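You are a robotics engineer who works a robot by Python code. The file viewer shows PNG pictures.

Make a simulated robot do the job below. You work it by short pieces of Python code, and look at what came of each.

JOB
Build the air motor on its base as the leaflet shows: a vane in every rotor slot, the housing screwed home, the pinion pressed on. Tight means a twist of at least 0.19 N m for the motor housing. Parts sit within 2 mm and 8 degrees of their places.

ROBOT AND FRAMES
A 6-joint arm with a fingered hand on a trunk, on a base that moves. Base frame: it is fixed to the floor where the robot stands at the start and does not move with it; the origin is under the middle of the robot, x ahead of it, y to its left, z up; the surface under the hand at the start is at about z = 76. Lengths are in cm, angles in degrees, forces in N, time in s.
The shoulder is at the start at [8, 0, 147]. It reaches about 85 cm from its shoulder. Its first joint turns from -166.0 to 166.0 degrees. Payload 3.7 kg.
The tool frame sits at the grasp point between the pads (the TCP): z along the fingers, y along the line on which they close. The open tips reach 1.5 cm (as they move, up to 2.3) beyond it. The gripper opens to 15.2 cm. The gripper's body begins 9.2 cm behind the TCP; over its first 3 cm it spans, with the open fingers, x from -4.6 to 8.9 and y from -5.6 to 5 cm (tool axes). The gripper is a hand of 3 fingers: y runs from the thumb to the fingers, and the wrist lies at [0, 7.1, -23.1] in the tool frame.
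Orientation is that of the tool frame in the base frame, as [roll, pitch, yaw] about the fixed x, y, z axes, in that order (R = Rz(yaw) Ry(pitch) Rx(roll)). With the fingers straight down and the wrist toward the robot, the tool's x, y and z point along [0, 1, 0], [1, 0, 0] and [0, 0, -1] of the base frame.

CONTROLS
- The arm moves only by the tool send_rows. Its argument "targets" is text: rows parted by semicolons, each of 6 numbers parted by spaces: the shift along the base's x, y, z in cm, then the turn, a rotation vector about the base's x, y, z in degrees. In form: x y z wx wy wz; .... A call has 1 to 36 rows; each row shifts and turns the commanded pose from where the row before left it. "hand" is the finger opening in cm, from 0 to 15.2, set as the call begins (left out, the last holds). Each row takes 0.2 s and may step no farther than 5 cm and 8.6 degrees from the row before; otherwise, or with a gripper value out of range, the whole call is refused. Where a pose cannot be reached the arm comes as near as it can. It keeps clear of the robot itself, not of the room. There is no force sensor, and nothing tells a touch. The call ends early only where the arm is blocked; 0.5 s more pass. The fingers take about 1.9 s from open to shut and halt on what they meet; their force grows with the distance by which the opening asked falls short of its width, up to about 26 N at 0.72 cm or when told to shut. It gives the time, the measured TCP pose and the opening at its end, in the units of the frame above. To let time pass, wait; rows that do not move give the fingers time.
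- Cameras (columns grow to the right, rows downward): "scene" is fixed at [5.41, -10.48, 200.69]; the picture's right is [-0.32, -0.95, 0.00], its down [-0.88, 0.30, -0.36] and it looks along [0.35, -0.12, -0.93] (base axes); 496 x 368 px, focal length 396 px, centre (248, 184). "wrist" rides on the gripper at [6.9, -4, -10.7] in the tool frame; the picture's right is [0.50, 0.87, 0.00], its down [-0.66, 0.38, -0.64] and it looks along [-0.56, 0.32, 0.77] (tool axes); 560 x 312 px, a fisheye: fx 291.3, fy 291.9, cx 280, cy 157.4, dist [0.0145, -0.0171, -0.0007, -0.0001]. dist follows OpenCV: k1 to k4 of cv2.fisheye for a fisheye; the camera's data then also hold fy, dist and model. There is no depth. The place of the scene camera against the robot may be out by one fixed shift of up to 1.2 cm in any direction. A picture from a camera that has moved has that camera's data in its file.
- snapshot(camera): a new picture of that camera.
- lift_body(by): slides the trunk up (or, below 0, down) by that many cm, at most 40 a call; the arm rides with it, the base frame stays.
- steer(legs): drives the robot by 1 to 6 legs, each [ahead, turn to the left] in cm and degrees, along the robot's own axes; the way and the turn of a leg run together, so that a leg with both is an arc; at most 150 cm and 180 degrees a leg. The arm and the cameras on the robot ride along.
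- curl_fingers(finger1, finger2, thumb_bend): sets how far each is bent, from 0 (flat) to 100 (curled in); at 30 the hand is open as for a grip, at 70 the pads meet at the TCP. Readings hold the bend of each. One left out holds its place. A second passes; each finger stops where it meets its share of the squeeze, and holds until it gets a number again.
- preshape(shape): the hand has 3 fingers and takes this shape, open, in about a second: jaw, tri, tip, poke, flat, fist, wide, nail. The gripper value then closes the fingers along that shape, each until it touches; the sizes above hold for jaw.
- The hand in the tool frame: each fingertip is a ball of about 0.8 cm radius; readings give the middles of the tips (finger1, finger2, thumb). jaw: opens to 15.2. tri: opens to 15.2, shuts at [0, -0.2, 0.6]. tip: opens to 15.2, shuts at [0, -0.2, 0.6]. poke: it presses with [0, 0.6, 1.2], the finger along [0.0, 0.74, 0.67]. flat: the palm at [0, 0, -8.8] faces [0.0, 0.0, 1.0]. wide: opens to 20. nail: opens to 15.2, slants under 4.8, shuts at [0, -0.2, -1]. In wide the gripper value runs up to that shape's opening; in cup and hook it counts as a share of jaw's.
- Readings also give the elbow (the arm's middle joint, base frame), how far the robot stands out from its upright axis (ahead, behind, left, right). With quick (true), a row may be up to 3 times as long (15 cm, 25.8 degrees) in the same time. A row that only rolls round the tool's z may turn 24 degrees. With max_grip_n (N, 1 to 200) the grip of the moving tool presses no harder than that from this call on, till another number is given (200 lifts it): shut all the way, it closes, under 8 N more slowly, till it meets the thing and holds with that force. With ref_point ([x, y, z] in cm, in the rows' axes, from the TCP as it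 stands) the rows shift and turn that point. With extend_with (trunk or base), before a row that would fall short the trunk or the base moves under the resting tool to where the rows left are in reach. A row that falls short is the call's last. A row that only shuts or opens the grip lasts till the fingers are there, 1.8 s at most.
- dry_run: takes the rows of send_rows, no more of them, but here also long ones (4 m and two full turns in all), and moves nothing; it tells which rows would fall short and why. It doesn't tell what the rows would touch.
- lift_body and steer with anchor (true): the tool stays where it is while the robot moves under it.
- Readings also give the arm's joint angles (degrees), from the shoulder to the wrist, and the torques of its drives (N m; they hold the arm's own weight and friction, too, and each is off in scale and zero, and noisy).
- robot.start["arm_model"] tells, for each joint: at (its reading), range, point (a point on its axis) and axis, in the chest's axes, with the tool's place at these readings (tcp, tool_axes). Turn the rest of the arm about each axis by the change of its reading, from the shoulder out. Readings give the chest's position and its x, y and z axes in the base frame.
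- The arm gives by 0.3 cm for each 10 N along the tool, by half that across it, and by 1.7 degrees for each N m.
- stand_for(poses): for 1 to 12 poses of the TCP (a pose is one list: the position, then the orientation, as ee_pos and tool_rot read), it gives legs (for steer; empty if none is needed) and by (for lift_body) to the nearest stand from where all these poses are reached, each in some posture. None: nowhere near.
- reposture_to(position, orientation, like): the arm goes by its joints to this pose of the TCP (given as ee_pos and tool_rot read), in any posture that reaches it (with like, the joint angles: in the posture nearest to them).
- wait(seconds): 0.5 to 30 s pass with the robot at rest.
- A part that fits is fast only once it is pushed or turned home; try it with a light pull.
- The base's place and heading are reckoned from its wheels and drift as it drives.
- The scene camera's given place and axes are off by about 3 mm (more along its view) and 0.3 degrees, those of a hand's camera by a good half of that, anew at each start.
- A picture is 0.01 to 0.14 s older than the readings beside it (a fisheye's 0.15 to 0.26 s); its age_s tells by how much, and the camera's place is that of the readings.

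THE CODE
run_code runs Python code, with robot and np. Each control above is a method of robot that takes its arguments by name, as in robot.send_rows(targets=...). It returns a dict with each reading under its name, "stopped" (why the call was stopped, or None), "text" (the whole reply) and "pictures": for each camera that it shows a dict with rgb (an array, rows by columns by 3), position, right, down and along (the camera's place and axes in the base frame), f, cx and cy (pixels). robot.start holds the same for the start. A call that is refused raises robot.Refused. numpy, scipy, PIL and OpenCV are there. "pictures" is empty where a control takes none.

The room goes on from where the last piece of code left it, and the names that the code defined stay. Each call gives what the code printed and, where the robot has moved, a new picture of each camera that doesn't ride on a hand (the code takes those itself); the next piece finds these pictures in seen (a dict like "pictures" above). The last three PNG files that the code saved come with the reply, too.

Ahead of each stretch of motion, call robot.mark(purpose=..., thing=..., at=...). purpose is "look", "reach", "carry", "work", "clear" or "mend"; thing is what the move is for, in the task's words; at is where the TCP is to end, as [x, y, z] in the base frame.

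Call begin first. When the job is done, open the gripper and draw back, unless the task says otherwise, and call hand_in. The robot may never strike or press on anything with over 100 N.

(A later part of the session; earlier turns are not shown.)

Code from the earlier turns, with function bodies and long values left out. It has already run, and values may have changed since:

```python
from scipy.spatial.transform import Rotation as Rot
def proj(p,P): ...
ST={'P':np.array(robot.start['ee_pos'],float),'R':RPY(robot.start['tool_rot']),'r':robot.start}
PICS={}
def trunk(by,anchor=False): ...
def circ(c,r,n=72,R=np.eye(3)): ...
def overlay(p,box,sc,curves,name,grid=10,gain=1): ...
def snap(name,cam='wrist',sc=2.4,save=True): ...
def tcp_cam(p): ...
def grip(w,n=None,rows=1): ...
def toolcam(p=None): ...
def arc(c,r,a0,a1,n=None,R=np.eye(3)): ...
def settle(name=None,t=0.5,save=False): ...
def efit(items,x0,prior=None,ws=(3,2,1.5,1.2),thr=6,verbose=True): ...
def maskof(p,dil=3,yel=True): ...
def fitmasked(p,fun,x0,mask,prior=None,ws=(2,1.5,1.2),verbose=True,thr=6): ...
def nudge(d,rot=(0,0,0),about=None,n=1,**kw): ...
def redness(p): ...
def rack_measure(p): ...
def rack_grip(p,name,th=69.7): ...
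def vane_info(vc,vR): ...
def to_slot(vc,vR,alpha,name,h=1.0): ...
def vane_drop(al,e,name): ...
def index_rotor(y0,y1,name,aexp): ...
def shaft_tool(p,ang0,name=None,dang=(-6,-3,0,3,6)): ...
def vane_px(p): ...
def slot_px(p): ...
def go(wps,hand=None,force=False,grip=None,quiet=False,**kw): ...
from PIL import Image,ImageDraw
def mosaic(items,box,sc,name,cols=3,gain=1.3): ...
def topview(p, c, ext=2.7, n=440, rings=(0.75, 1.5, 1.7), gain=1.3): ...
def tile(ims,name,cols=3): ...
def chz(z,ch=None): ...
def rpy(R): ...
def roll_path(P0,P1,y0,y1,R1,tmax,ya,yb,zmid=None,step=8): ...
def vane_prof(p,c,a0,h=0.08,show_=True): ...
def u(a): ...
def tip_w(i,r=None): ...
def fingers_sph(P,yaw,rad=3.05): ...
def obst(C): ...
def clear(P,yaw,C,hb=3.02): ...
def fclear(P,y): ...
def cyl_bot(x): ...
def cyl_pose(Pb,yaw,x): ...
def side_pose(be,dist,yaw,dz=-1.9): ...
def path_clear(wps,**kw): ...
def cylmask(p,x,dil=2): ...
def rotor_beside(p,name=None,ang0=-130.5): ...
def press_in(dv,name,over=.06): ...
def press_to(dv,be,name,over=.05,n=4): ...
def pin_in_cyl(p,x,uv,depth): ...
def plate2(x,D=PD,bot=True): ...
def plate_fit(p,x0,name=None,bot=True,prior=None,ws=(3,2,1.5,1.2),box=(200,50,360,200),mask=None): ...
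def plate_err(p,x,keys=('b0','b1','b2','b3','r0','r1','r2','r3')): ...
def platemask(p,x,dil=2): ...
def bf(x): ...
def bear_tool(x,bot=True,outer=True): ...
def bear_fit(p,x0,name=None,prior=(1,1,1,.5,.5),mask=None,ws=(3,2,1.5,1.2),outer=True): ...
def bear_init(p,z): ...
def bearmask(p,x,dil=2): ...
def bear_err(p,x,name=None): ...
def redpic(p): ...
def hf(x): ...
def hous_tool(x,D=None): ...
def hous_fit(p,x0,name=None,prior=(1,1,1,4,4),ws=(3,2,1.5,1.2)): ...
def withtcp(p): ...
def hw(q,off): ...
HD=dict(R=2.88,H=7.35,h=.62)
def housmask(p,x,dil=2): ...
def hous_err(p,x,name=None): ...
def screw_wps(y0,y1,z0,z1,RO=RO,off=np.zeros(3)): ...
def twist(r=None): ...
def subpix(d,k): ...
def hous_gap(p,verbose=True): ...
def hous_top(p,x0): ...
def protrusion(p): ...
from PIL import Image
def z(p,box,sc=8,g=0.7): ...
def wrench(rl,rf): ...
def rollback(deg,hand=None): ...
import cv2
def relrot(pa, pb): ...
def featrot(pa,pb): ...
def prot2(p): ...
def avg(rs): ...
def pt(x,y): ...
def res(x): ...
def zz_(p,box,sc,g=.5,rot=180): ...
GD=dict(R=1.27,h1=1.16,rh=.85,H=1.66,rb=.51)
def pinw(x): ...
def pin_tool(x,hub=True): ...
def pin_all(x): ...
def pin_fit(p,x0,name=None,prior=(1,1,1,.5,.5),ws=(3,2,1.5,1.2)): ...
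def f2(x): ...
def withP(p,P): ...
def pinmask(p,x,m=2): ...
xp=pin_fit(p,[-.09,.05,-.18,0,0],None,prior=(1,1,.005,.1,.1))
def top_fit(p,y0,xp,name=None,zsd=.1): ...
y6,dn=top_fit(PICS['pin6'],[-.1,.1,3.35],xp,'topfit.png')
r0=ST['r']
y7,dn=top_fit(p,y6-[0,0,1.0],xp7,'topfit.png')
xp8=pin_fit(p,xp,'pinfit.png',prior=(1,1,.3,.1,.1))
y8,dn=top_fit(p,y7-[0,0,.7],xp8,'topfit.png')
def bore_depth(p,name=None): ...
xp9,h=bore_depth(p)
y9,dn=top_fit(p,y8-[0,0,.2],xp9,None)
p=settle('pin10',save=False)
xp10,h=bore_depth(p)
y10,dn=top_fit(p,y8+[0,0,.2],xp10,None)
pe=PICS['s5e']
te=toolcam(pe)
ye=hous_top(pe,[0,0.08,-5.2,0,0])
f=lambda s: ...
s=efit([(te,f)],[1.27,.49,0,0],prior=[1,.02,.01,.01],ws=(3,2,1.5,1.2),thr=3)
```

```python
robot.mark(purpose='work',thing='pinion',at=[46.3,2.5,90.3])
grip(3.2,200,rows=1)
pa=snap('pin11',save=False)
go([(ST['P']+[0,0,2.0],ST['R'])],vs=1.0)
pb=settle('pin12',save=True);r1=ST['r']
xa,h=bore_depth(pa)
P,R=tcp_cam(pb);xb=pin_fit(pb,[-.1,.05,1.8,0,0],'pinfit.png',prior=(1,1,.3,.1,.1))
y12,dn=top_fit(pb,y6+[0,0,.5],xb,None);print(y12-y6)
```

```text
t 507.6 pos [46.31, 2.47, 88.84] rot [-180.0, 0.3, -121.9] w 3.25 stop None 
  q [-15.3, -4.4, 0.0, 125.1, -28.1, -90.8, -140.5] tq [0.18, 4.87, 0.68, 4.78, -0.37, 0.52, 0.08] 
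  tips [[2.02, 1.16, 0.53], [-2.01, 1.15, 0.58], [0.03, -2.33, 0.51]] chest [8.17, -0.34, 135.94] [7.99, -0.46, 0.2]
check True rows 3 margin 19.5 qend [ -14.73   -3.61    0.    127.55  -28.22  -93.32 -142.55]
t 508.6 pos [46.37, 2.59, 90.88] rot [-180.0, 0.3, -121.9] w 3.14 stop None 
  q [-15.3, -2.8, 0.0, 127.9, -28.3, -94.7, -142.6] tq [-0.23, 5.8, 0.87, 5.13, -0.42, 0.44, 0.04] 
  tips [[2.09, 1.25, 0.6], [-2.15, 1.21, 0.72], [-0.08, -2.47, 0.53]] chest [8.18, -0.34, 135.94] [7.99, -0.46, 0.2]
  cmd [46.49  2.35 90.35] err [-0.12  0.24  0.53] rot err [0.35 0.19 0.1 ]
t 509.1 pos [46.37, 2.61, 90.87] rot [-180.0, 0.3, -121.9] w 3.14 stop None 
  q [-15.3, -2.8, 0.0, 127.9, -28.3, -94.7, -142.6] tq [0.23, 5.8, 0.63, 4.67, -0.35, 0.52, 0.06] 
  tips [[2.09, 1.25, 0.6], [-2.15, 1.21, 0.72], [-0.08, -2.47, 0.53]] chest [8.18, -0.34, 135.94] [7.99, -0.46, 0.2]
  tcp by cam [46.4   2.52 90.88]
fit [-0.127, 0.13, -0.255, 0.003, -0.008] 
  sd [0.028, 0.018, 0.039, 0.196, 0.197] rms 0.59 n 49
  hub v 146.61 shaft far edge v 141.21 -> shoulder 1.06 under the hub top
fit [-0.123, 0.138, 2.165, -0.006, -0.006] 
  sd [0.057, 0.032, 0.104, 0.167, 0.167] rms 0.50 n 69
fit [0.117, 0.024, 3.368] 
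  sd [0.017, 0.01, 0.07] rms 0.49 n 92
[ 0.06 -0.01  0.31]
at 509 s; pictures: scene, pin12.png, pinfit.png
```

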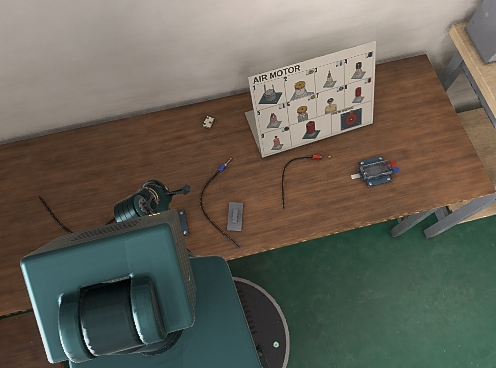

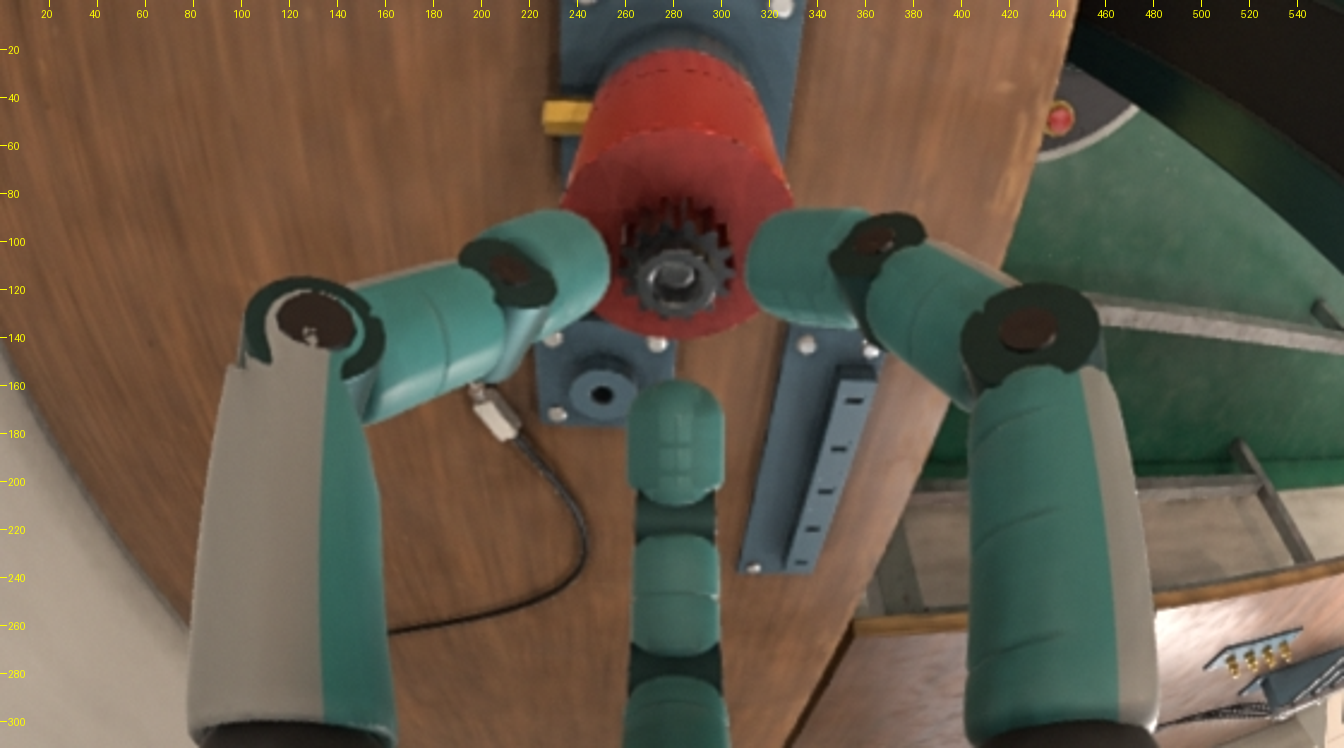

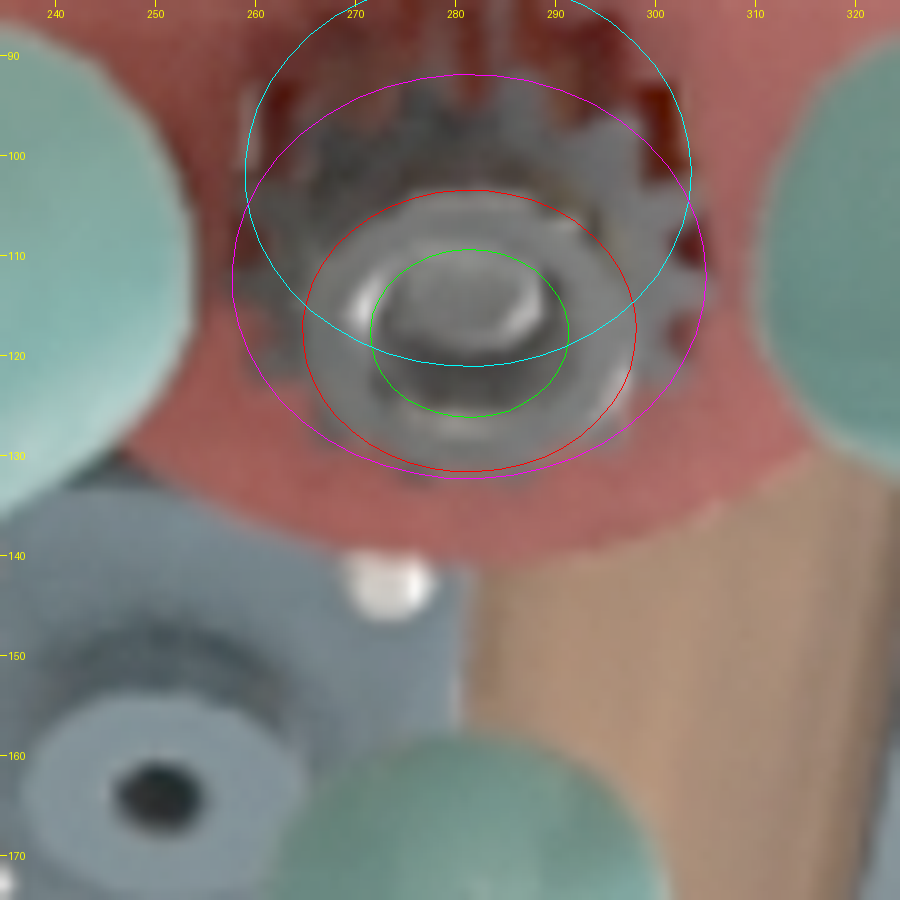

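```python
grip(0,200,rows=1)
r1=ST['r'];pc=snap('pin13',save=False)
nudge([0,-.05,-1.9],n=7)
p=settle('pin14',save=True)
wrench(ST['r'],r1)
mosaic(['pin11','pin13','pin14'],(230,60,330,180),4,'press.png',gain=1.6)
```

```text
t 510.8 pos [46.37, 2.61, 90.87] rot [-180.0, 0.3, -121.9] w 0.0 stop None 
  q [-15.3, -2.8, 0.0, 127.9, -28.3, -94.7, -142.6] tq [0.19, 5.42, 0.73, 5.06, -0.36, 0.52, 0.06] 
  tips [[0.63, 0.44, 0.75], [-0.69, 0.43, 0.72], [0.03, -0.68, 0.7]] chest [8.17, -0.34, 135.94] [7.99, -0.46, 0.2]
check True rows 7 margin 19.9 qend [ -14.62   -5.04    0.    124.51  -28.12  -89.34 -140.53]
t 512.7 pos [46.45, 2.6, 90.35] rot [-179.2, 0.7, -122.0] w 0.0 stop None 
  q [-15.3, -3.4, 0.0, 126.8, -28.4, -92.6, -141.6] tq [0.08, -2.86, 0.73, -4.94, 0.87, -0.35, 0.32] 
  tips [[0.44, 0.33, 0.67], [-0.54, 0.3, 0.49], [0.0, -0.63, 0.61]] chest [7.61, -0.48, 135.87] [7.99, -0.46, 0.2]
  cmd [46.49  2.3  88.45] err [-0.04  0.3   1.9 ] rot err [ 0.27 -0.7  -0.  ]
t 513.2 pos [46.45, 2.6, 90.35] rot [-179.2, 0.7, -122.0] w 0.0 stop None 
  q [-15.3, -3.4, 0.0, 126.8, -28.4, -92.6, -141.6] tq [0.45, -2.82, 0.9, -4.27, 0.99, -0.42, 0.27] 
  tips [[0.44, 0.33, 0.67], [-0.54, 0.3, 0.49], [0.0, -0.63, 0.61]] chest [7.61, -0.47, 135.84] [7.99, -0.46, 0.2]
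  tcp by cam [46.38  2.56 90.14]
F [  4.93  -0.42 -34.06] M [0.1  0.04 0.02]
at 513 s; pictures: scene, pin14.png, press.png
```

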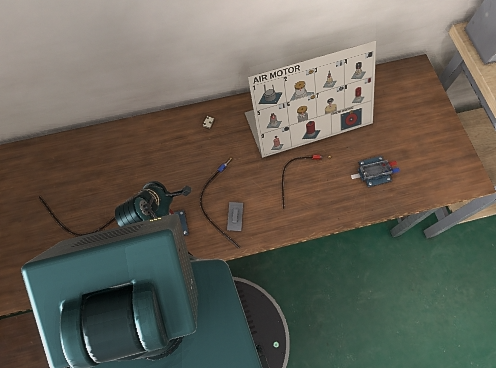

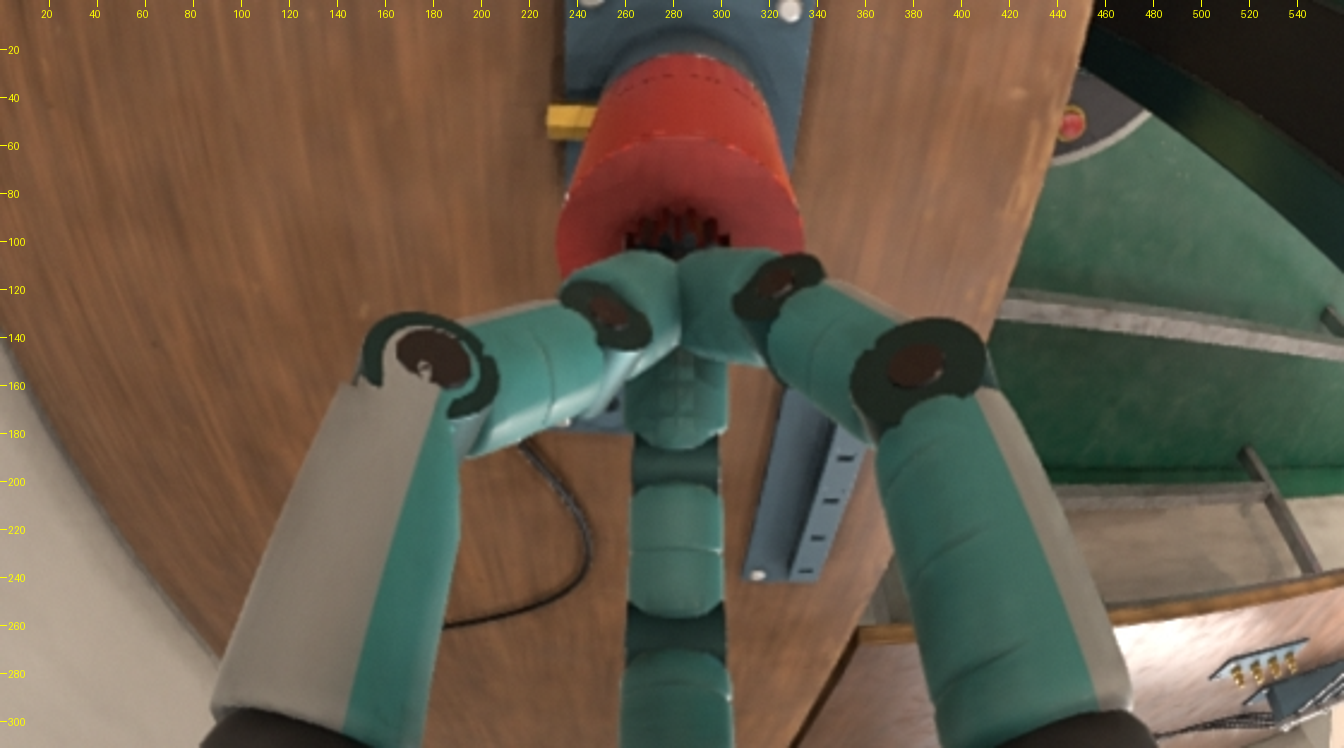

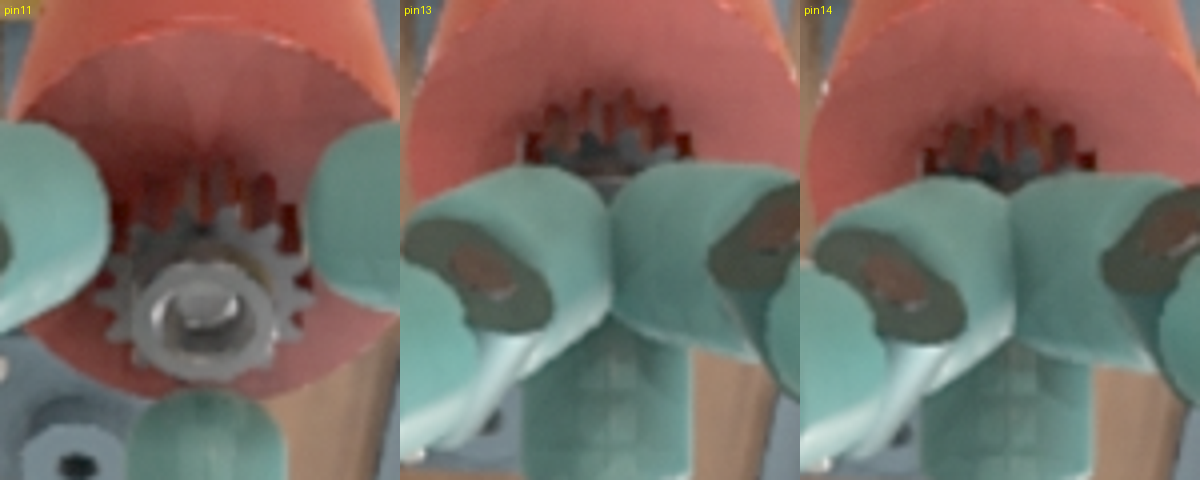

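```python
def teeth_h(n,y0,name=None):
    p=PICS[n];t=toolcam(p);P,R=tcp_cam(p);dn=R.T@np.array([0,0,-1.]);Rt=Rot.align_vectors([dn],[[0,0,1]])[0].as_matrix()
    top=lambda y:[arc(np.zeros(3),HD['R']-.02,-30-60,-30+60,40)@Rt.T+y[:3]]
    y=efit([(t,top)],y0,prior=[1,1,.01],ws=(3,2,1.5,1.2),thr=2,verbose=False)
    # unwrap the near side of the teeth onto a cylinder
    hs=np.arange(2.0,-.6,-.02);az=np.radians(np.arange(-30-70,-30+70,1.0))
    A,H=np.meshgrid(az,hs);X=np.stack([1.22*np.cos(A),1.22*np.sin(A),-H],-1).reshape(-1,3)@Rt.T+y
    uv=proj(t,X).reshape(*A.shape,2).astype(np.float32)
    im=cv2.remap(p['rgb'],uv[...,0],uv[...,1],cv2.INTER_CUBIC)
    return y,hs,im
outs=[teeth_h('pin12',[-.04,.08,3.8]),teeth_h('pin13',[-.04,.08,3.8]),teeth_h('pin14',[-.04,.08,3.2])]
def showteeth(outs,name):
    ims=[]
    for y,hs,im in outs:
        I=Image.fromarray((255*(im/255.)**.55).astype(np.uint8)).resize((im.shape[1]*3,im.shape[0]*5),Image.BICUBIC);d=ImageDraw.Draw(I)
        for h in (0,.2,.4,1.2,1.4): 
            k=(2.0-h)/.02*5+2.5;d.line([(0,k),(25,k)],fill=(255,255,0));d.line([(I.width-25,k),(I.width,k)],fill=(255,255,0));d.text((28,k-5),str(h),fill=(255,255,0))
        ims.append(I);print(y)
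    m=Image.new('RGB',(ims[0].width*len(ims),ims[0].height))
    for i,I in enumerate(ims): m.paste(I,(i*I.width,0))
    m.save(name)
showteeth(outs,'teeth.png')
```

```text
[0.01 0.09 3.8 ]
[-0.03  0.1   3.8 ]
[0.04 0.11 3.2 ]
at 513 s; pictures: teeth.png
```

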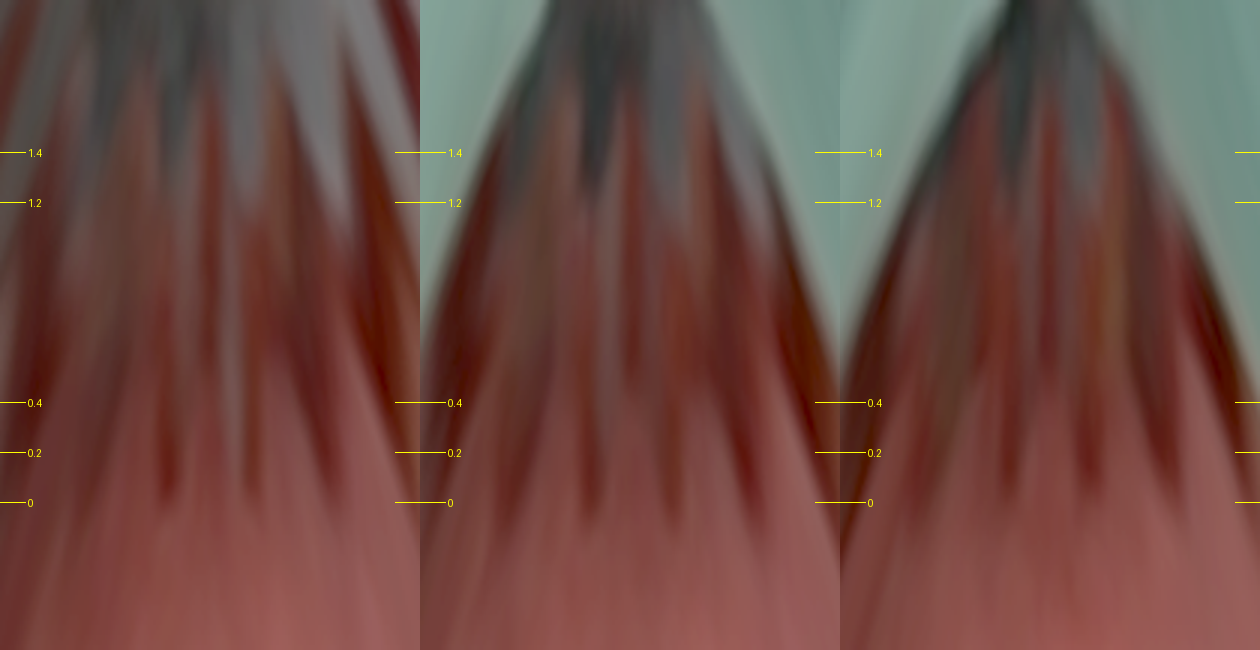

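```python
nudge([0,0,-.8],n=4)
p=settle('pin15',save=False)
wrench(ST['r'],r1)
outs=[teeth_h('pin13',[-.04,.08,3.8]),teeth_h('pin14',[-.04,.08,3.2]),teeth_h('pin15',[-.04,.08,3.1])]
showteeth(outs,'teeth.png')
mosaic(['pin13','pin14','pin15'],(230,45,330,150),4,'press.png',gain=1.6)
```

```text
check True rows 4 margin 23.6 qend [ -14.58   -4.53    0.    122.36  -28.11  -87.88 -139.79]
t 514.2 pos [46.47, 2.59, 90.32] rot [-178.9, 0.9, -122.0] w 0.0 stop None 
  q [-15.3, -3.6, 0.0, 126.6, -28.5, -91.9, -141.3] tq [0.36, -7.6, 0.8, -9.09, 1.55, -0.94, 0.37] 
  tips [[0.44, 0.33, 0.67], [-0.54, 0.3, 0.49], [0.0, -0.63, 0.61]] chest [7.37, -0.41, 136.08] [7.99, -0.46, 0.2]
  cmd [46.49  2.3  87.65] err [-0.02  0.29  2.67] rot err [ 0.28 -1.06 -0.01]
t 514.7 pos [46.41, 2.48, 90.3] rot [-178.6, 0.8, -122.2] w 0.0 stop None 
  q [-15.4, -3.6, 0.0, 126.5, -28.8, -91.8, -141.2] tq [0.1, -7.47, 0.9, -8.79, 1.72, -1.18, 0.32] 
  tips [[0.44, 0.33, 0.67], [-0.54, 0.3, 0.49], [-0.01, -0.47, 0.55]] chest [7.4, -0.41, 136.06] [7.99, -0.46, 0.2]
  tcp by cam [46.35  2.6  90.36]
F [  4.74   0.83 -50.16] M [-0.2  -0.28 -0.03]
[-0.03  0.1   3.8 ]
[0.04 0.11 3.2 ]
[0.08 0.21 3.1 ]
at 515 s; pictures: scene, teeth.png, press.png
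```

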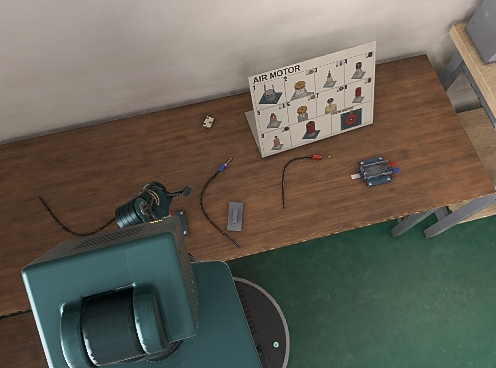

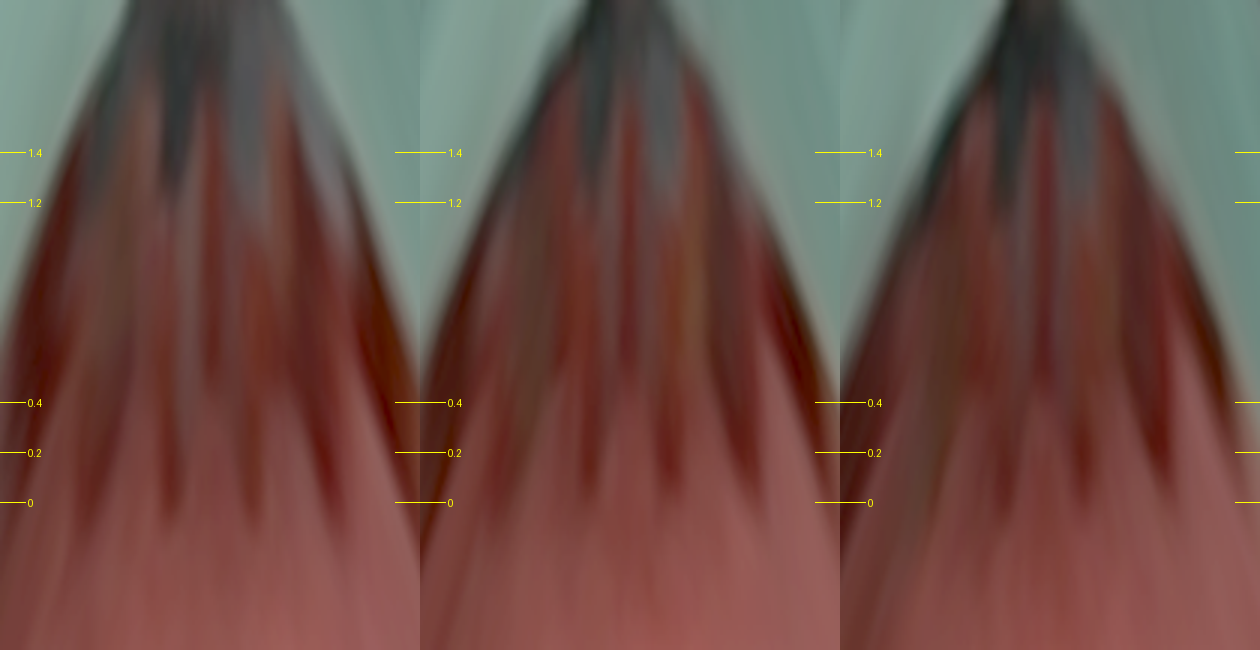

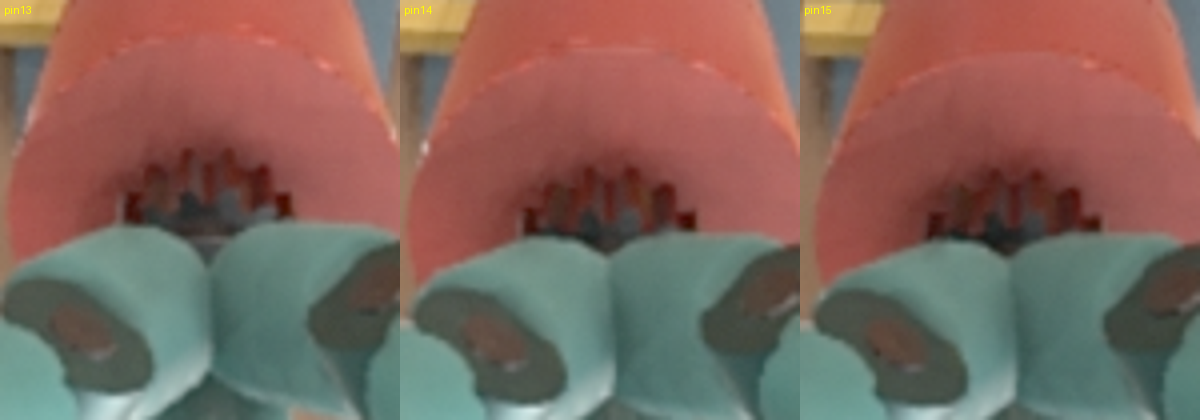

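```python
robot.mark(purpose='clear',thing='pinion',at=[46.3,2.5,92.0])
nudge([0,0,2.7],n=5)
go([(ST['P']+[0,0,1.2],ST['R'])],vs=.5,hand=6.0)
p=settle('pin16',save=True)
mosaic(['pin12','pin16'],(215,35,345,150),5,'press.png',gain=1.6,cols=2)
```

```text
check True rows 5 margin 21.0 qend [ -14.33   -2.49    0.    126.05  -28.01  -92.84 -142.67]
t 516.1 pos [46.36, 2.48, 90.85] rot [-180.0, 0.2, -121.9] w 0.0 stop None 
  q [-15.1, -2.9, 0.0, 128.3, -28.2, -94.9, -142.9] tq [0.56, 5.79, 0.89, 4.7, -0.31, 0.49, 0.07] 
  tips [[0.44, 0.33, 0.67], [-0.54, 0.3, 0.49], [-0.05, -0.56, 0.56]] chest [7.99, -0.35, 135.93] [7.99, -0.46, 0.2]
  cmd [46.49  2.3  90.35] err [-0.13  0.18  0.5 ] rot err [0.27 0.24 0.1 ]
check True rows 4 margin 17.9 qend [ -14.54   -2.31    0.    129.11  -28.23  -95.78 -144.05]
t 517.2 pos [46.39, 2.49, 92.04] rot [-180.0, 0.2, -121.9] w 5.98 stop None 
  q [-15.0, -1.8, 0.0, 129.9, -28.3, -97.3, -144.2] tq [0.37, 5.49, 0.95, 5.06, -0.32, 0.47, 0.01] 
  tips [[3.28, 1.9, 0.71], [-3.3, 1.87, 0.58], [0.03, -3.95, 0.54]] chest [8.0, -0.35, 135.95] [7.99, -0.46, 0.2]
  cmd [46.49  2.3  91.55] err [-0.1   0.19  0.49] rot err [0.27 0.24 0.1 ]
t 517.7 pos [46.39, 2.48, 92.03] rot [-180.0, 0.2, -121.9] w 5.99 stop None 
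  q [-15.0, -1.8, 0.0, 129.9, -28.3, -97.3, -144.2] tq [0.39, 5.05, 0.73, 4.77, -0.34, 0.59, 0.09] 
  tips [[3.28, 1.9, 0.71], [-3.3, 1.87, 0.58], [0.03, -3.95, 0.54]] chest [8.01, -0.35, 135.95] [7.99, -0.46, 0.2]
  tcp by cam [46.22  2.41 91.98]
at 518 s; pictures: scene, pin16.png, press.png
```

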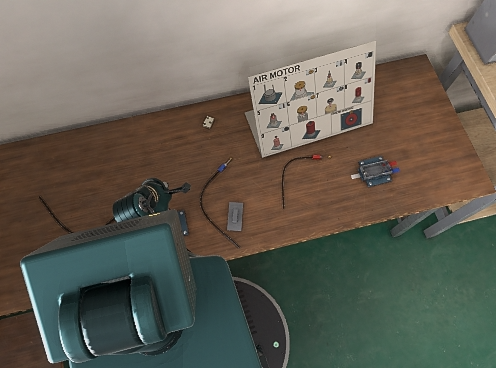

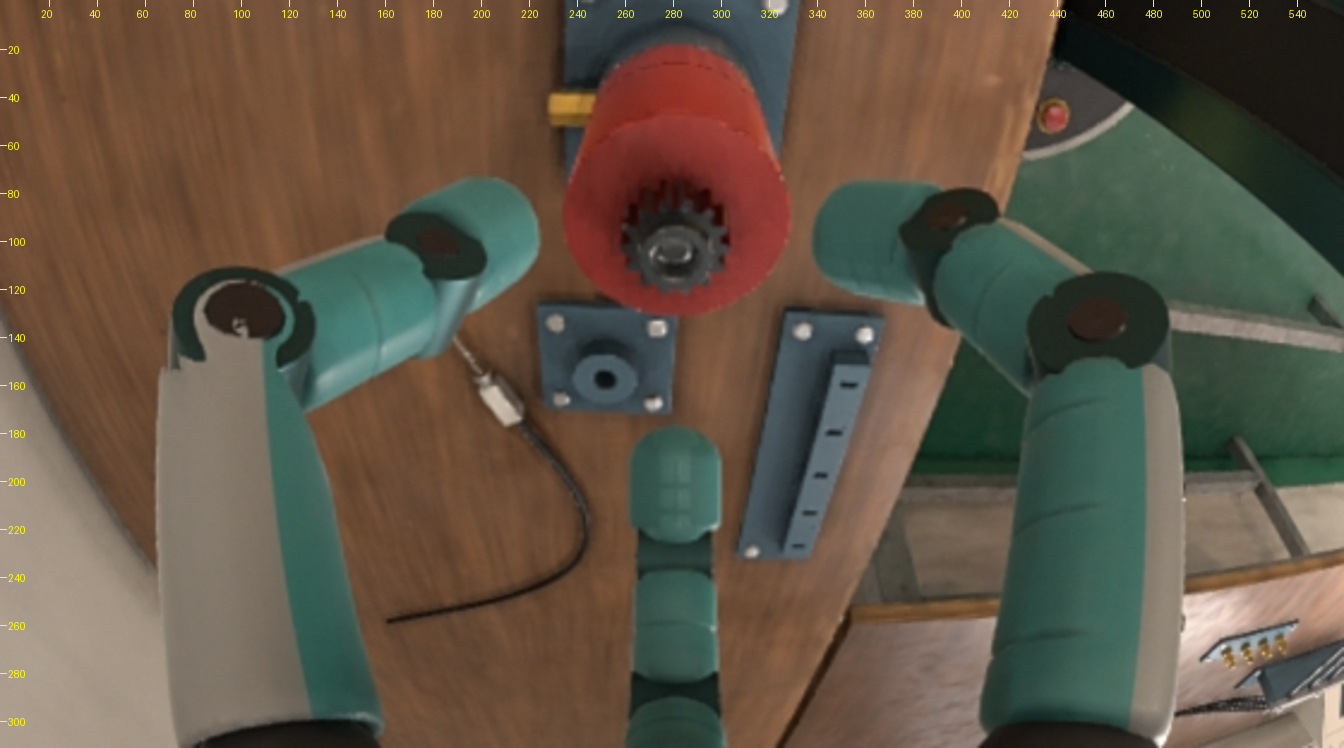

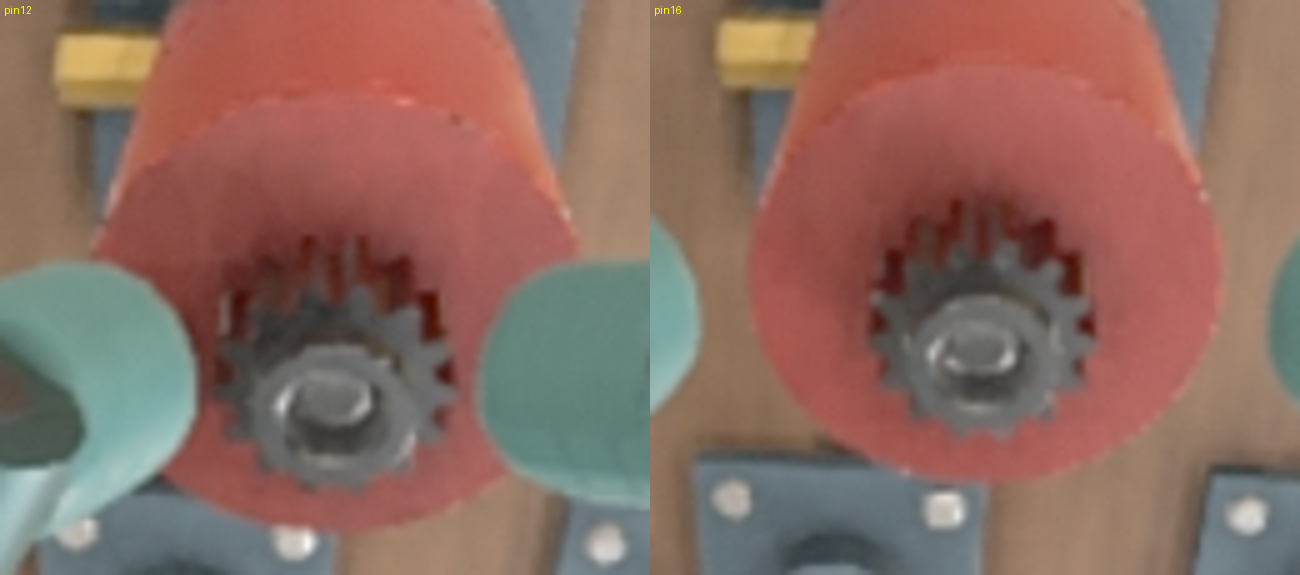

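```python
def full_fit(n,y0):
    p=PICS[n];t=toolcam(p);P,R=tcp_cam(p);dn=R.T@np.array([0,0,-1.]);Rt=Rot.align_vectors([dn],[[0,0,1]])[0].as_matrix()
    mk=maskof(p,2,False)
    y,g=fitmasked(t,lambda y:[circ(np.zeros(3),HD['R']-.02,110)@Rt.T+y[:3]],y0,mk,prior=[1,1,1],ws=(3,2,1.5,1.2),thr=2)
    ring=lambda s:[circ([0,0,-s[0]],GD['rh'],44)@Rt.T+y+[s[1],s[2],0],circ([0,0,-s[0]],GD['rb'],34)@Rt.T+y+[s[1],s[2],0]]
    s=efit([(t,ring)],[1.8,0,0],prior=[1,.001,.001],ws=(2,1.5,1.2),thr=2.5)
    return t,Rt,y,s,g,ring
res={}
for n,y0 in [('pin12',[-.02,.1,3.8]),('pin16',[-.05,.1,4.95])]:
    res[n]=full_fit(n,y0);print(n,'top',res[n][2],'hub over top',res[n][3])
t,Rt,y,s,g,ring=res['pin16']
C=lambda h,r:circ([0,0,-h],r,60)@Rt.T+y
overlay(t,(228,42,334,136),11,g(y)+ring(s)+[C(s[0]-1.66,1.27),C(s[0]-.5,1.27),C(0,1.27)],'final_fit.png',gain=1.6)
# on the table: hub ring and foot of the teeth
t2=toolcam(PICS['pin2']);x2=pin_fit(PICS['pin2'],[0,-.13,-.1,0,0],None,prior=(1,1,1,.01,.01))
overlay(t2,(240,90,320,165),11,pin_all(x2),'table_fit.png',gain=1.8)
```

```text
fit [0.005, 0.074, 3.789] 
  sd [0.015, 0.012, 0.029] rms 0.48 n 68
fit [1.843, -0.0, 0.0] 
  sd [0.012, 0.002, 0.002] rms 0.47 n 64
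pin12 top [0.01 0.07 3.79] hub over top [ 1.84 -0.    0.  ]
fit [-0.094, 0.118, 5.012] 
  sd [0.012, 0.009, 0.025] rms 0.45 n 107
fit [1.819, 0.0, 0.001] 
  sd [0.014, 0.002, 0.002] rms 0.51 n 69
pin16 top [-0.09  0.12  5.01] hub over top [1.82 0.   0.  ]
fit [-0.136, -0.057, 0.065, 0.0, 0.0] 
  sd [0.036, 0.022, 0.057, 0.014, 0.014] rms 0.42 n 79
at 518 s; pictures: final_fit.png, table_fit.png
```

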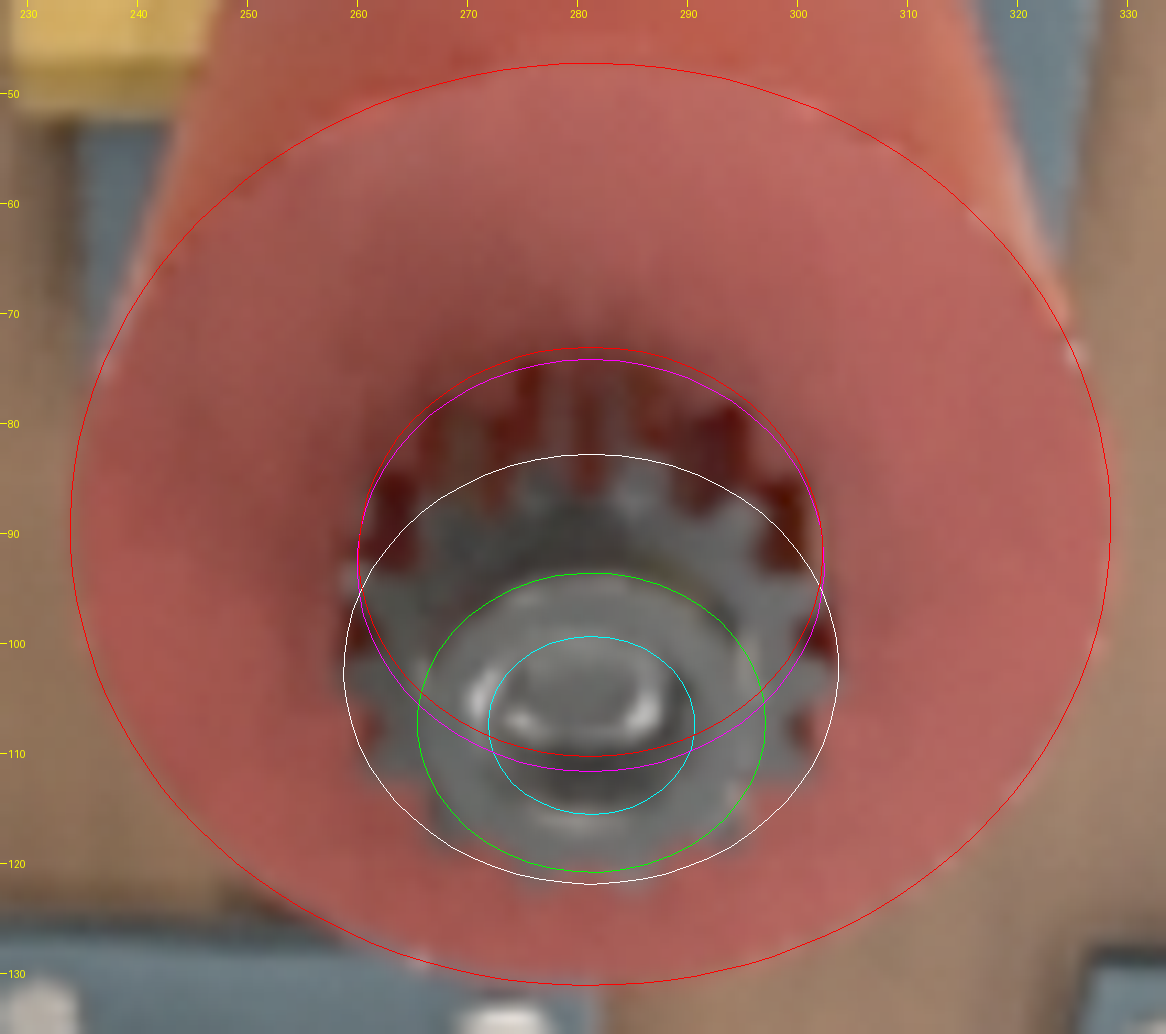

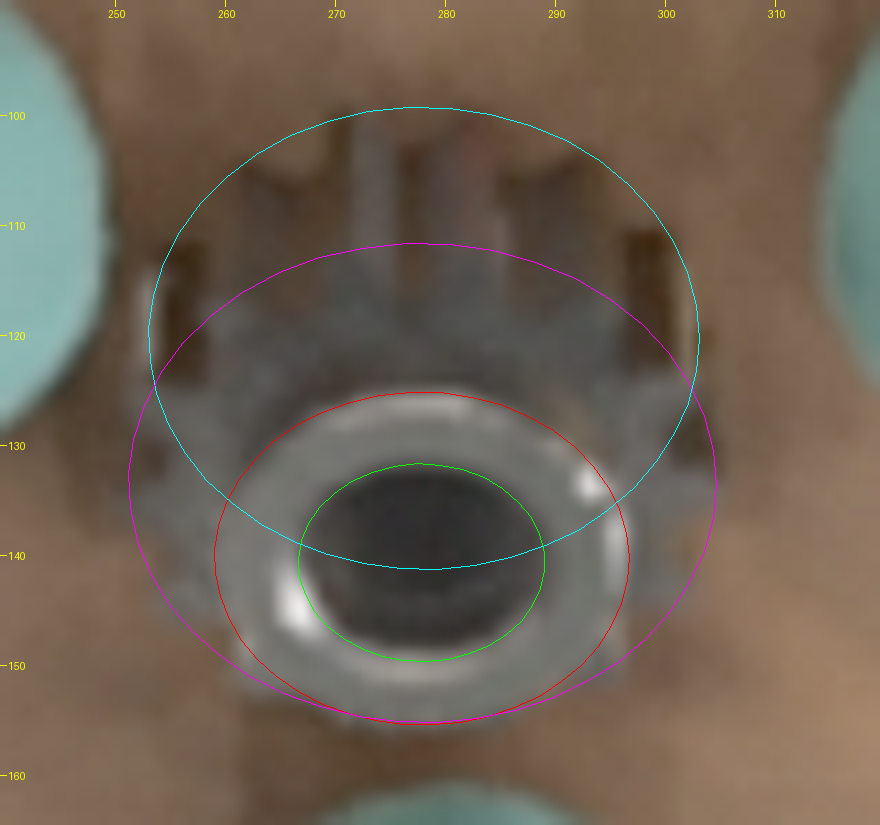

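```python
def bore_view(n,x0):
    p=PICS[n];t=toolcam(p)
    x,g=fitmasked(t,lambda x:pin_tool(np.r_[x,0,0]),x0,maskof(p,2,False),prior=[1,1,.003],ws=(3,2,1.5,1.2),thr=2.5,verbose=False)
    eb=np.array([np.cos(np.radians(-30.1)),np.sin(np.radians(-30.1)),0]);er=np.array([.5,.866,0])
    hs=np.arange(-.3,1.3,.005);ls=np.arange(-.5,.5,.005);L,H=np.meshgrid(ls,hs)
    X=x[None,:]-eb*np.sqrt(np.clip(.5**2-L.reshape(-1,1)**2,0,None))+er*L.reshape(-1,1)+np.array([0,0,1])*H.reshape(-1,1)
    uv=proj(t,X).reshape(*L.shape,2).astype(np.float32);im=cv2.remap(p['rgb'],uv[...,0],uv[...,1],cv2.INTER_CUBIC)
    prof=im[:,70:130].astype(float).mean((1,2));from scipy.ndimage import gaussian_filter1d as gf
    d=gf(prof,6,order=1);m=(hs>.35)&(hs<.85);h=hs[m][np.argmax(d[m])]
    m2=(hs>-.2)&(hs<.3);h0=hs[m2][np.argmin(d[m2])]
    print(n,x,'bore edge %.3f shaft edge %.3f diff %.3f'%(h0,h,h-h0));return im
ims=[bore_view('pin8',[-.12,.06,-.28]),bore_view('pin9',[-.12,.06,-.36]),bore_view('pin10',[-.1,.08,-.26]),bore_view('pin11',[-.1,.1,-.25]),bore_view('pin12',[0,.07,1.95]),bore_view('pin16',[-.09,.12,3.19])]
m=np.hstack(ims);Image.fromarray((255*(m/255.)**.5).astype(np.uint8)).save('bore.png')
mosaic(['pin8','pin9','pin10','pin11'],(262,128,298,164),9,'press.png',gain=1.8,cols=4)
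```

```text
pin8 [-0.1   0.05 -0.28] bore edge 0.015 shaft edge 0.605 diff 0.590
pin9 [-0.1   0.06 -0.36] bore edge 0.010 shaft edge 0.580 diff 0.570
pin10 [-0.09  0.07 -0.26] bore edge 0.065 shaft edge 0.655 diff 0.590
pin11 [-0.12  0.13 -0.25] bore edge -0.140 shaft edge 0.350 diff 0.490
pin12 [-0.    0.07  1.95] bore edge 0.040 shaft edge 0.630 diff 0.590
pin16 [-0.09  0.14  3.19] bore edge 0.005 shaft edge 0.680 diff 0.675
at 518 s; pictures: bore.png, press.png
```

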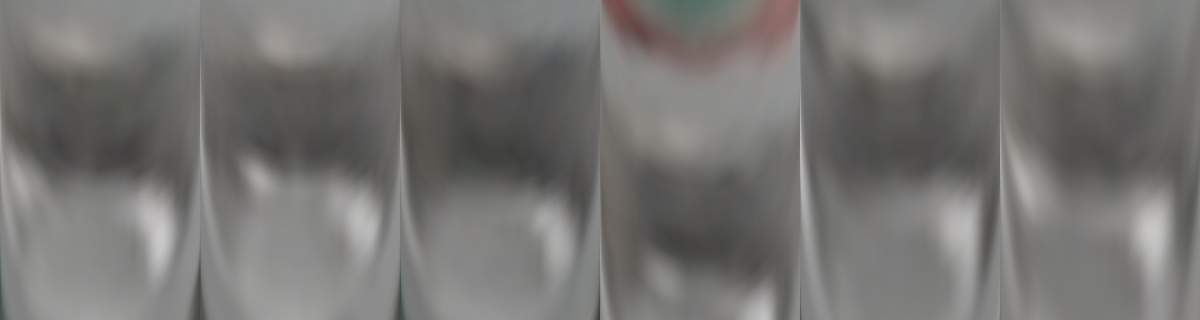

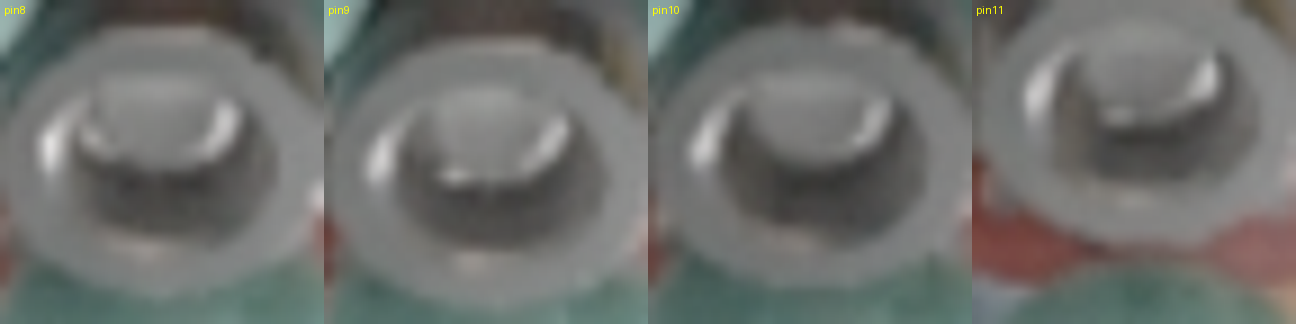

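```python
robot.mark(purpose='clear',thing='air motor',at=[46.4,2.5,103.0])
trunk(11)
p=settle('fin_w',save=True)
s1=snap('fin_s',cam='scene',save=False)
s0=robot.start['pictures']['scene']
a=np.vstack([s0['rgb'][30:270],s1['rgb'][30:270]])
Image.fromarray(a).resize((int(496*2.4),int(480*2.4)),Image.BICUBIC).save('before_after.png')
```

```text
t 519.6 pos [46.37, 2.3, 102.91] rot [-180.0, 0.2, -121.9] w 5.99 stop None 
  q [-15.1, -2.1, 0.0, 129.4, -28.2, -96.7, -143.8] tq [0.24, 6.01, 0.77, 4.83, -0.39, 0.49, 0.0] 
  tips [[3.28, 1.9, 0.71], [-3.3, 1.87, 0.58], [0.03, -3.95, 0.54]] chest [7.94, -0.44, 147.07] [7.99, -0.46, 0.2]
  cmd [ 46.49   2.3  102.55] err [-0.12  0.    0.36]
t 520.1 pos [46.39, 2.3, 102.96] rot [-180.0, 0.2, -121.9] w 5.99 stop None 
  q [-15.1, -2.0, 0.0, 129.5, -28.3, -96.8, -143.9] tq [0.29, 5.73, 0.93, 4.85, -0.34, 0.54, 0.08] 
  tips [[3.28, 1.9, 0.71], [-3.3, 1.87, 0.58], [0.03, -3.95, 0.54]] chest [7.95, -0.44, 147.07] [7.99, -0.46, 0.2]
  tcp by cam [ 46.29   2.44 102.96]
at 520 s; pictures: scene, fin_w.png, before_after.png
```

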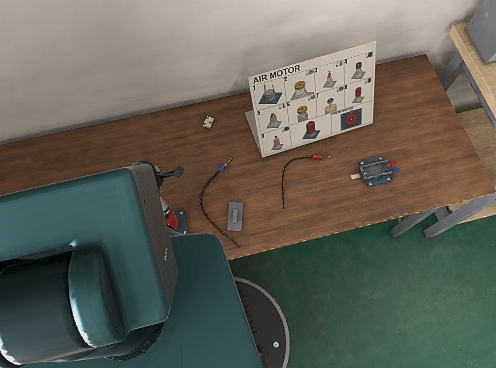

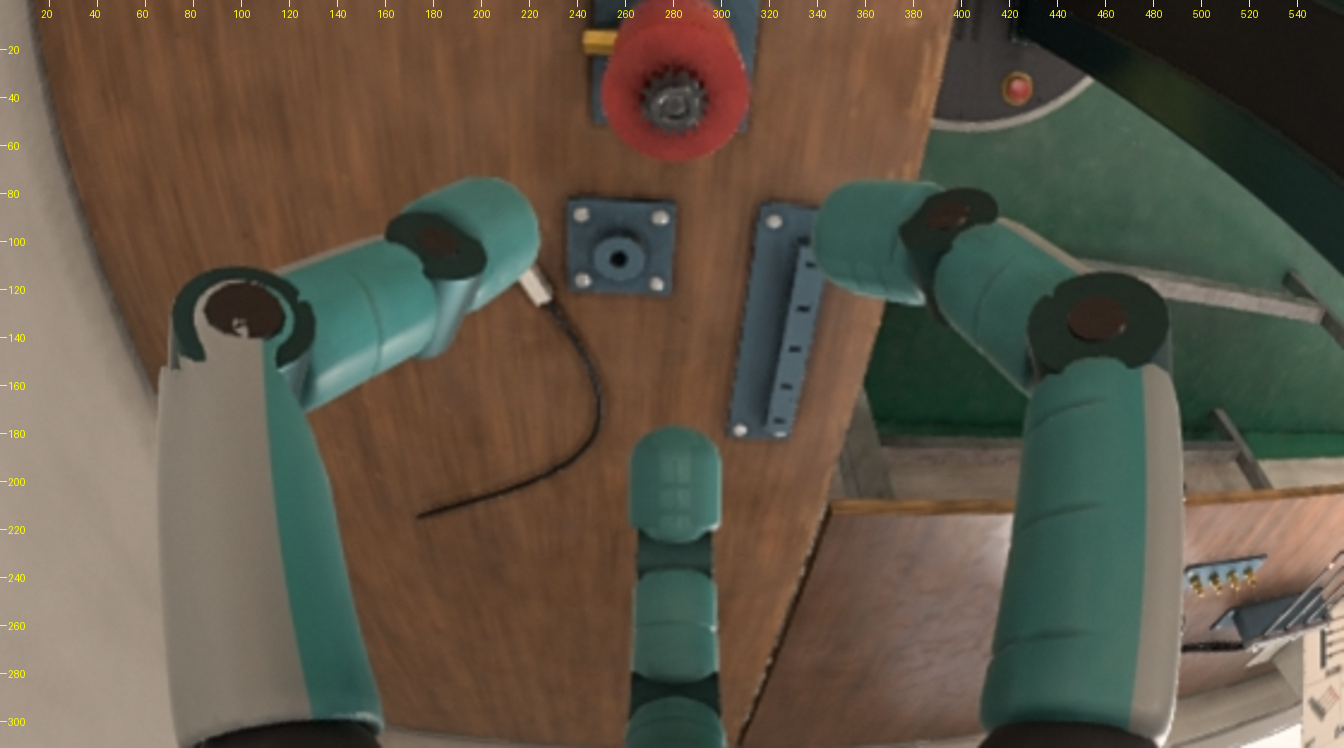

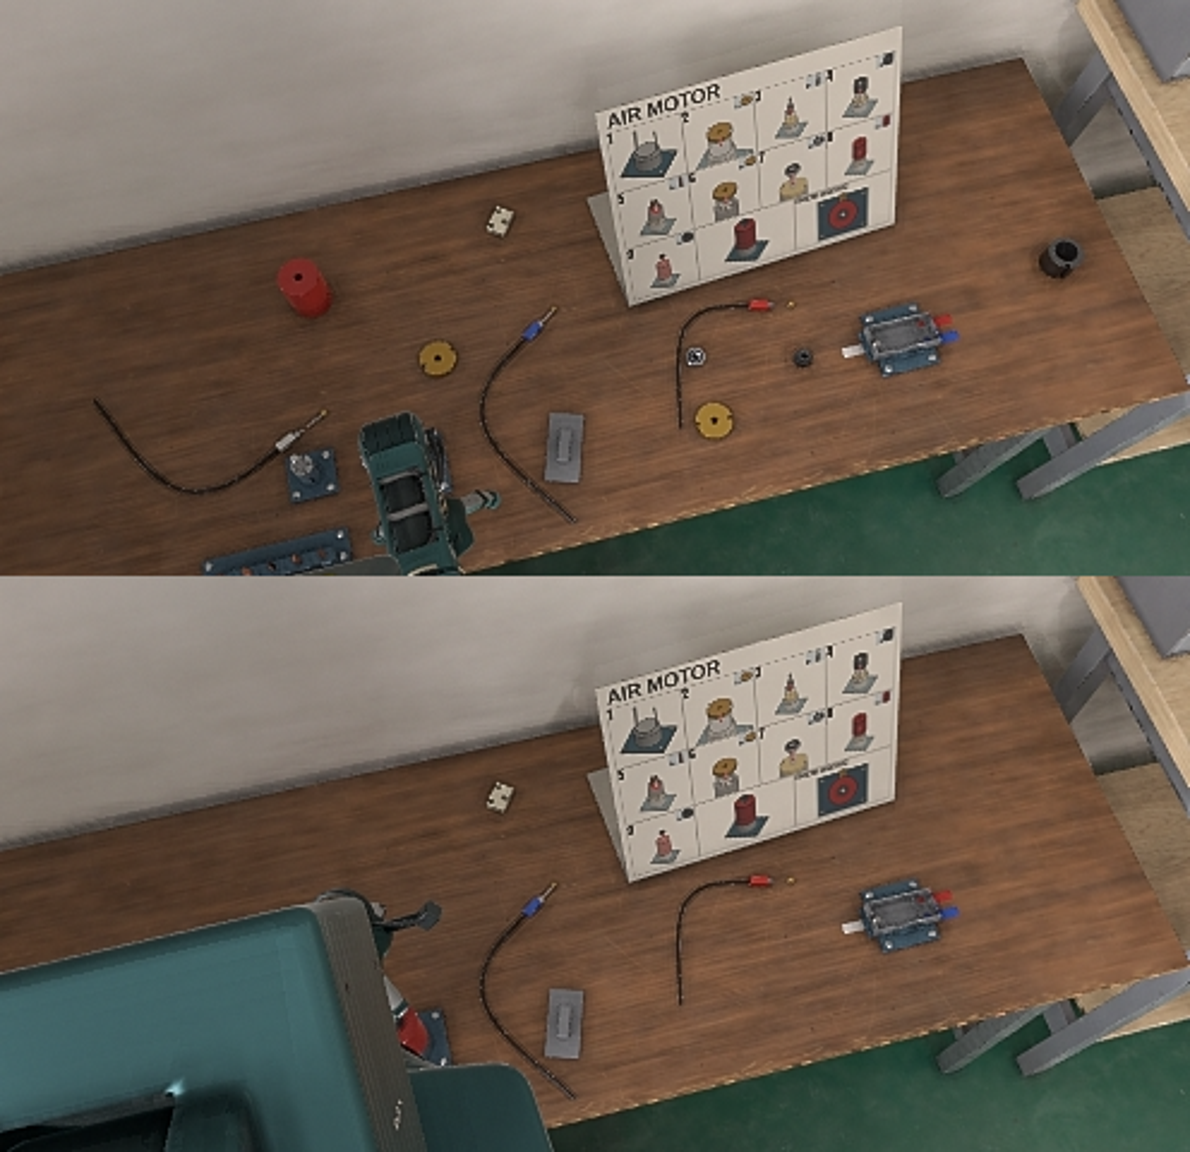

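Request:
hand_in()

```text
Handed in.
```

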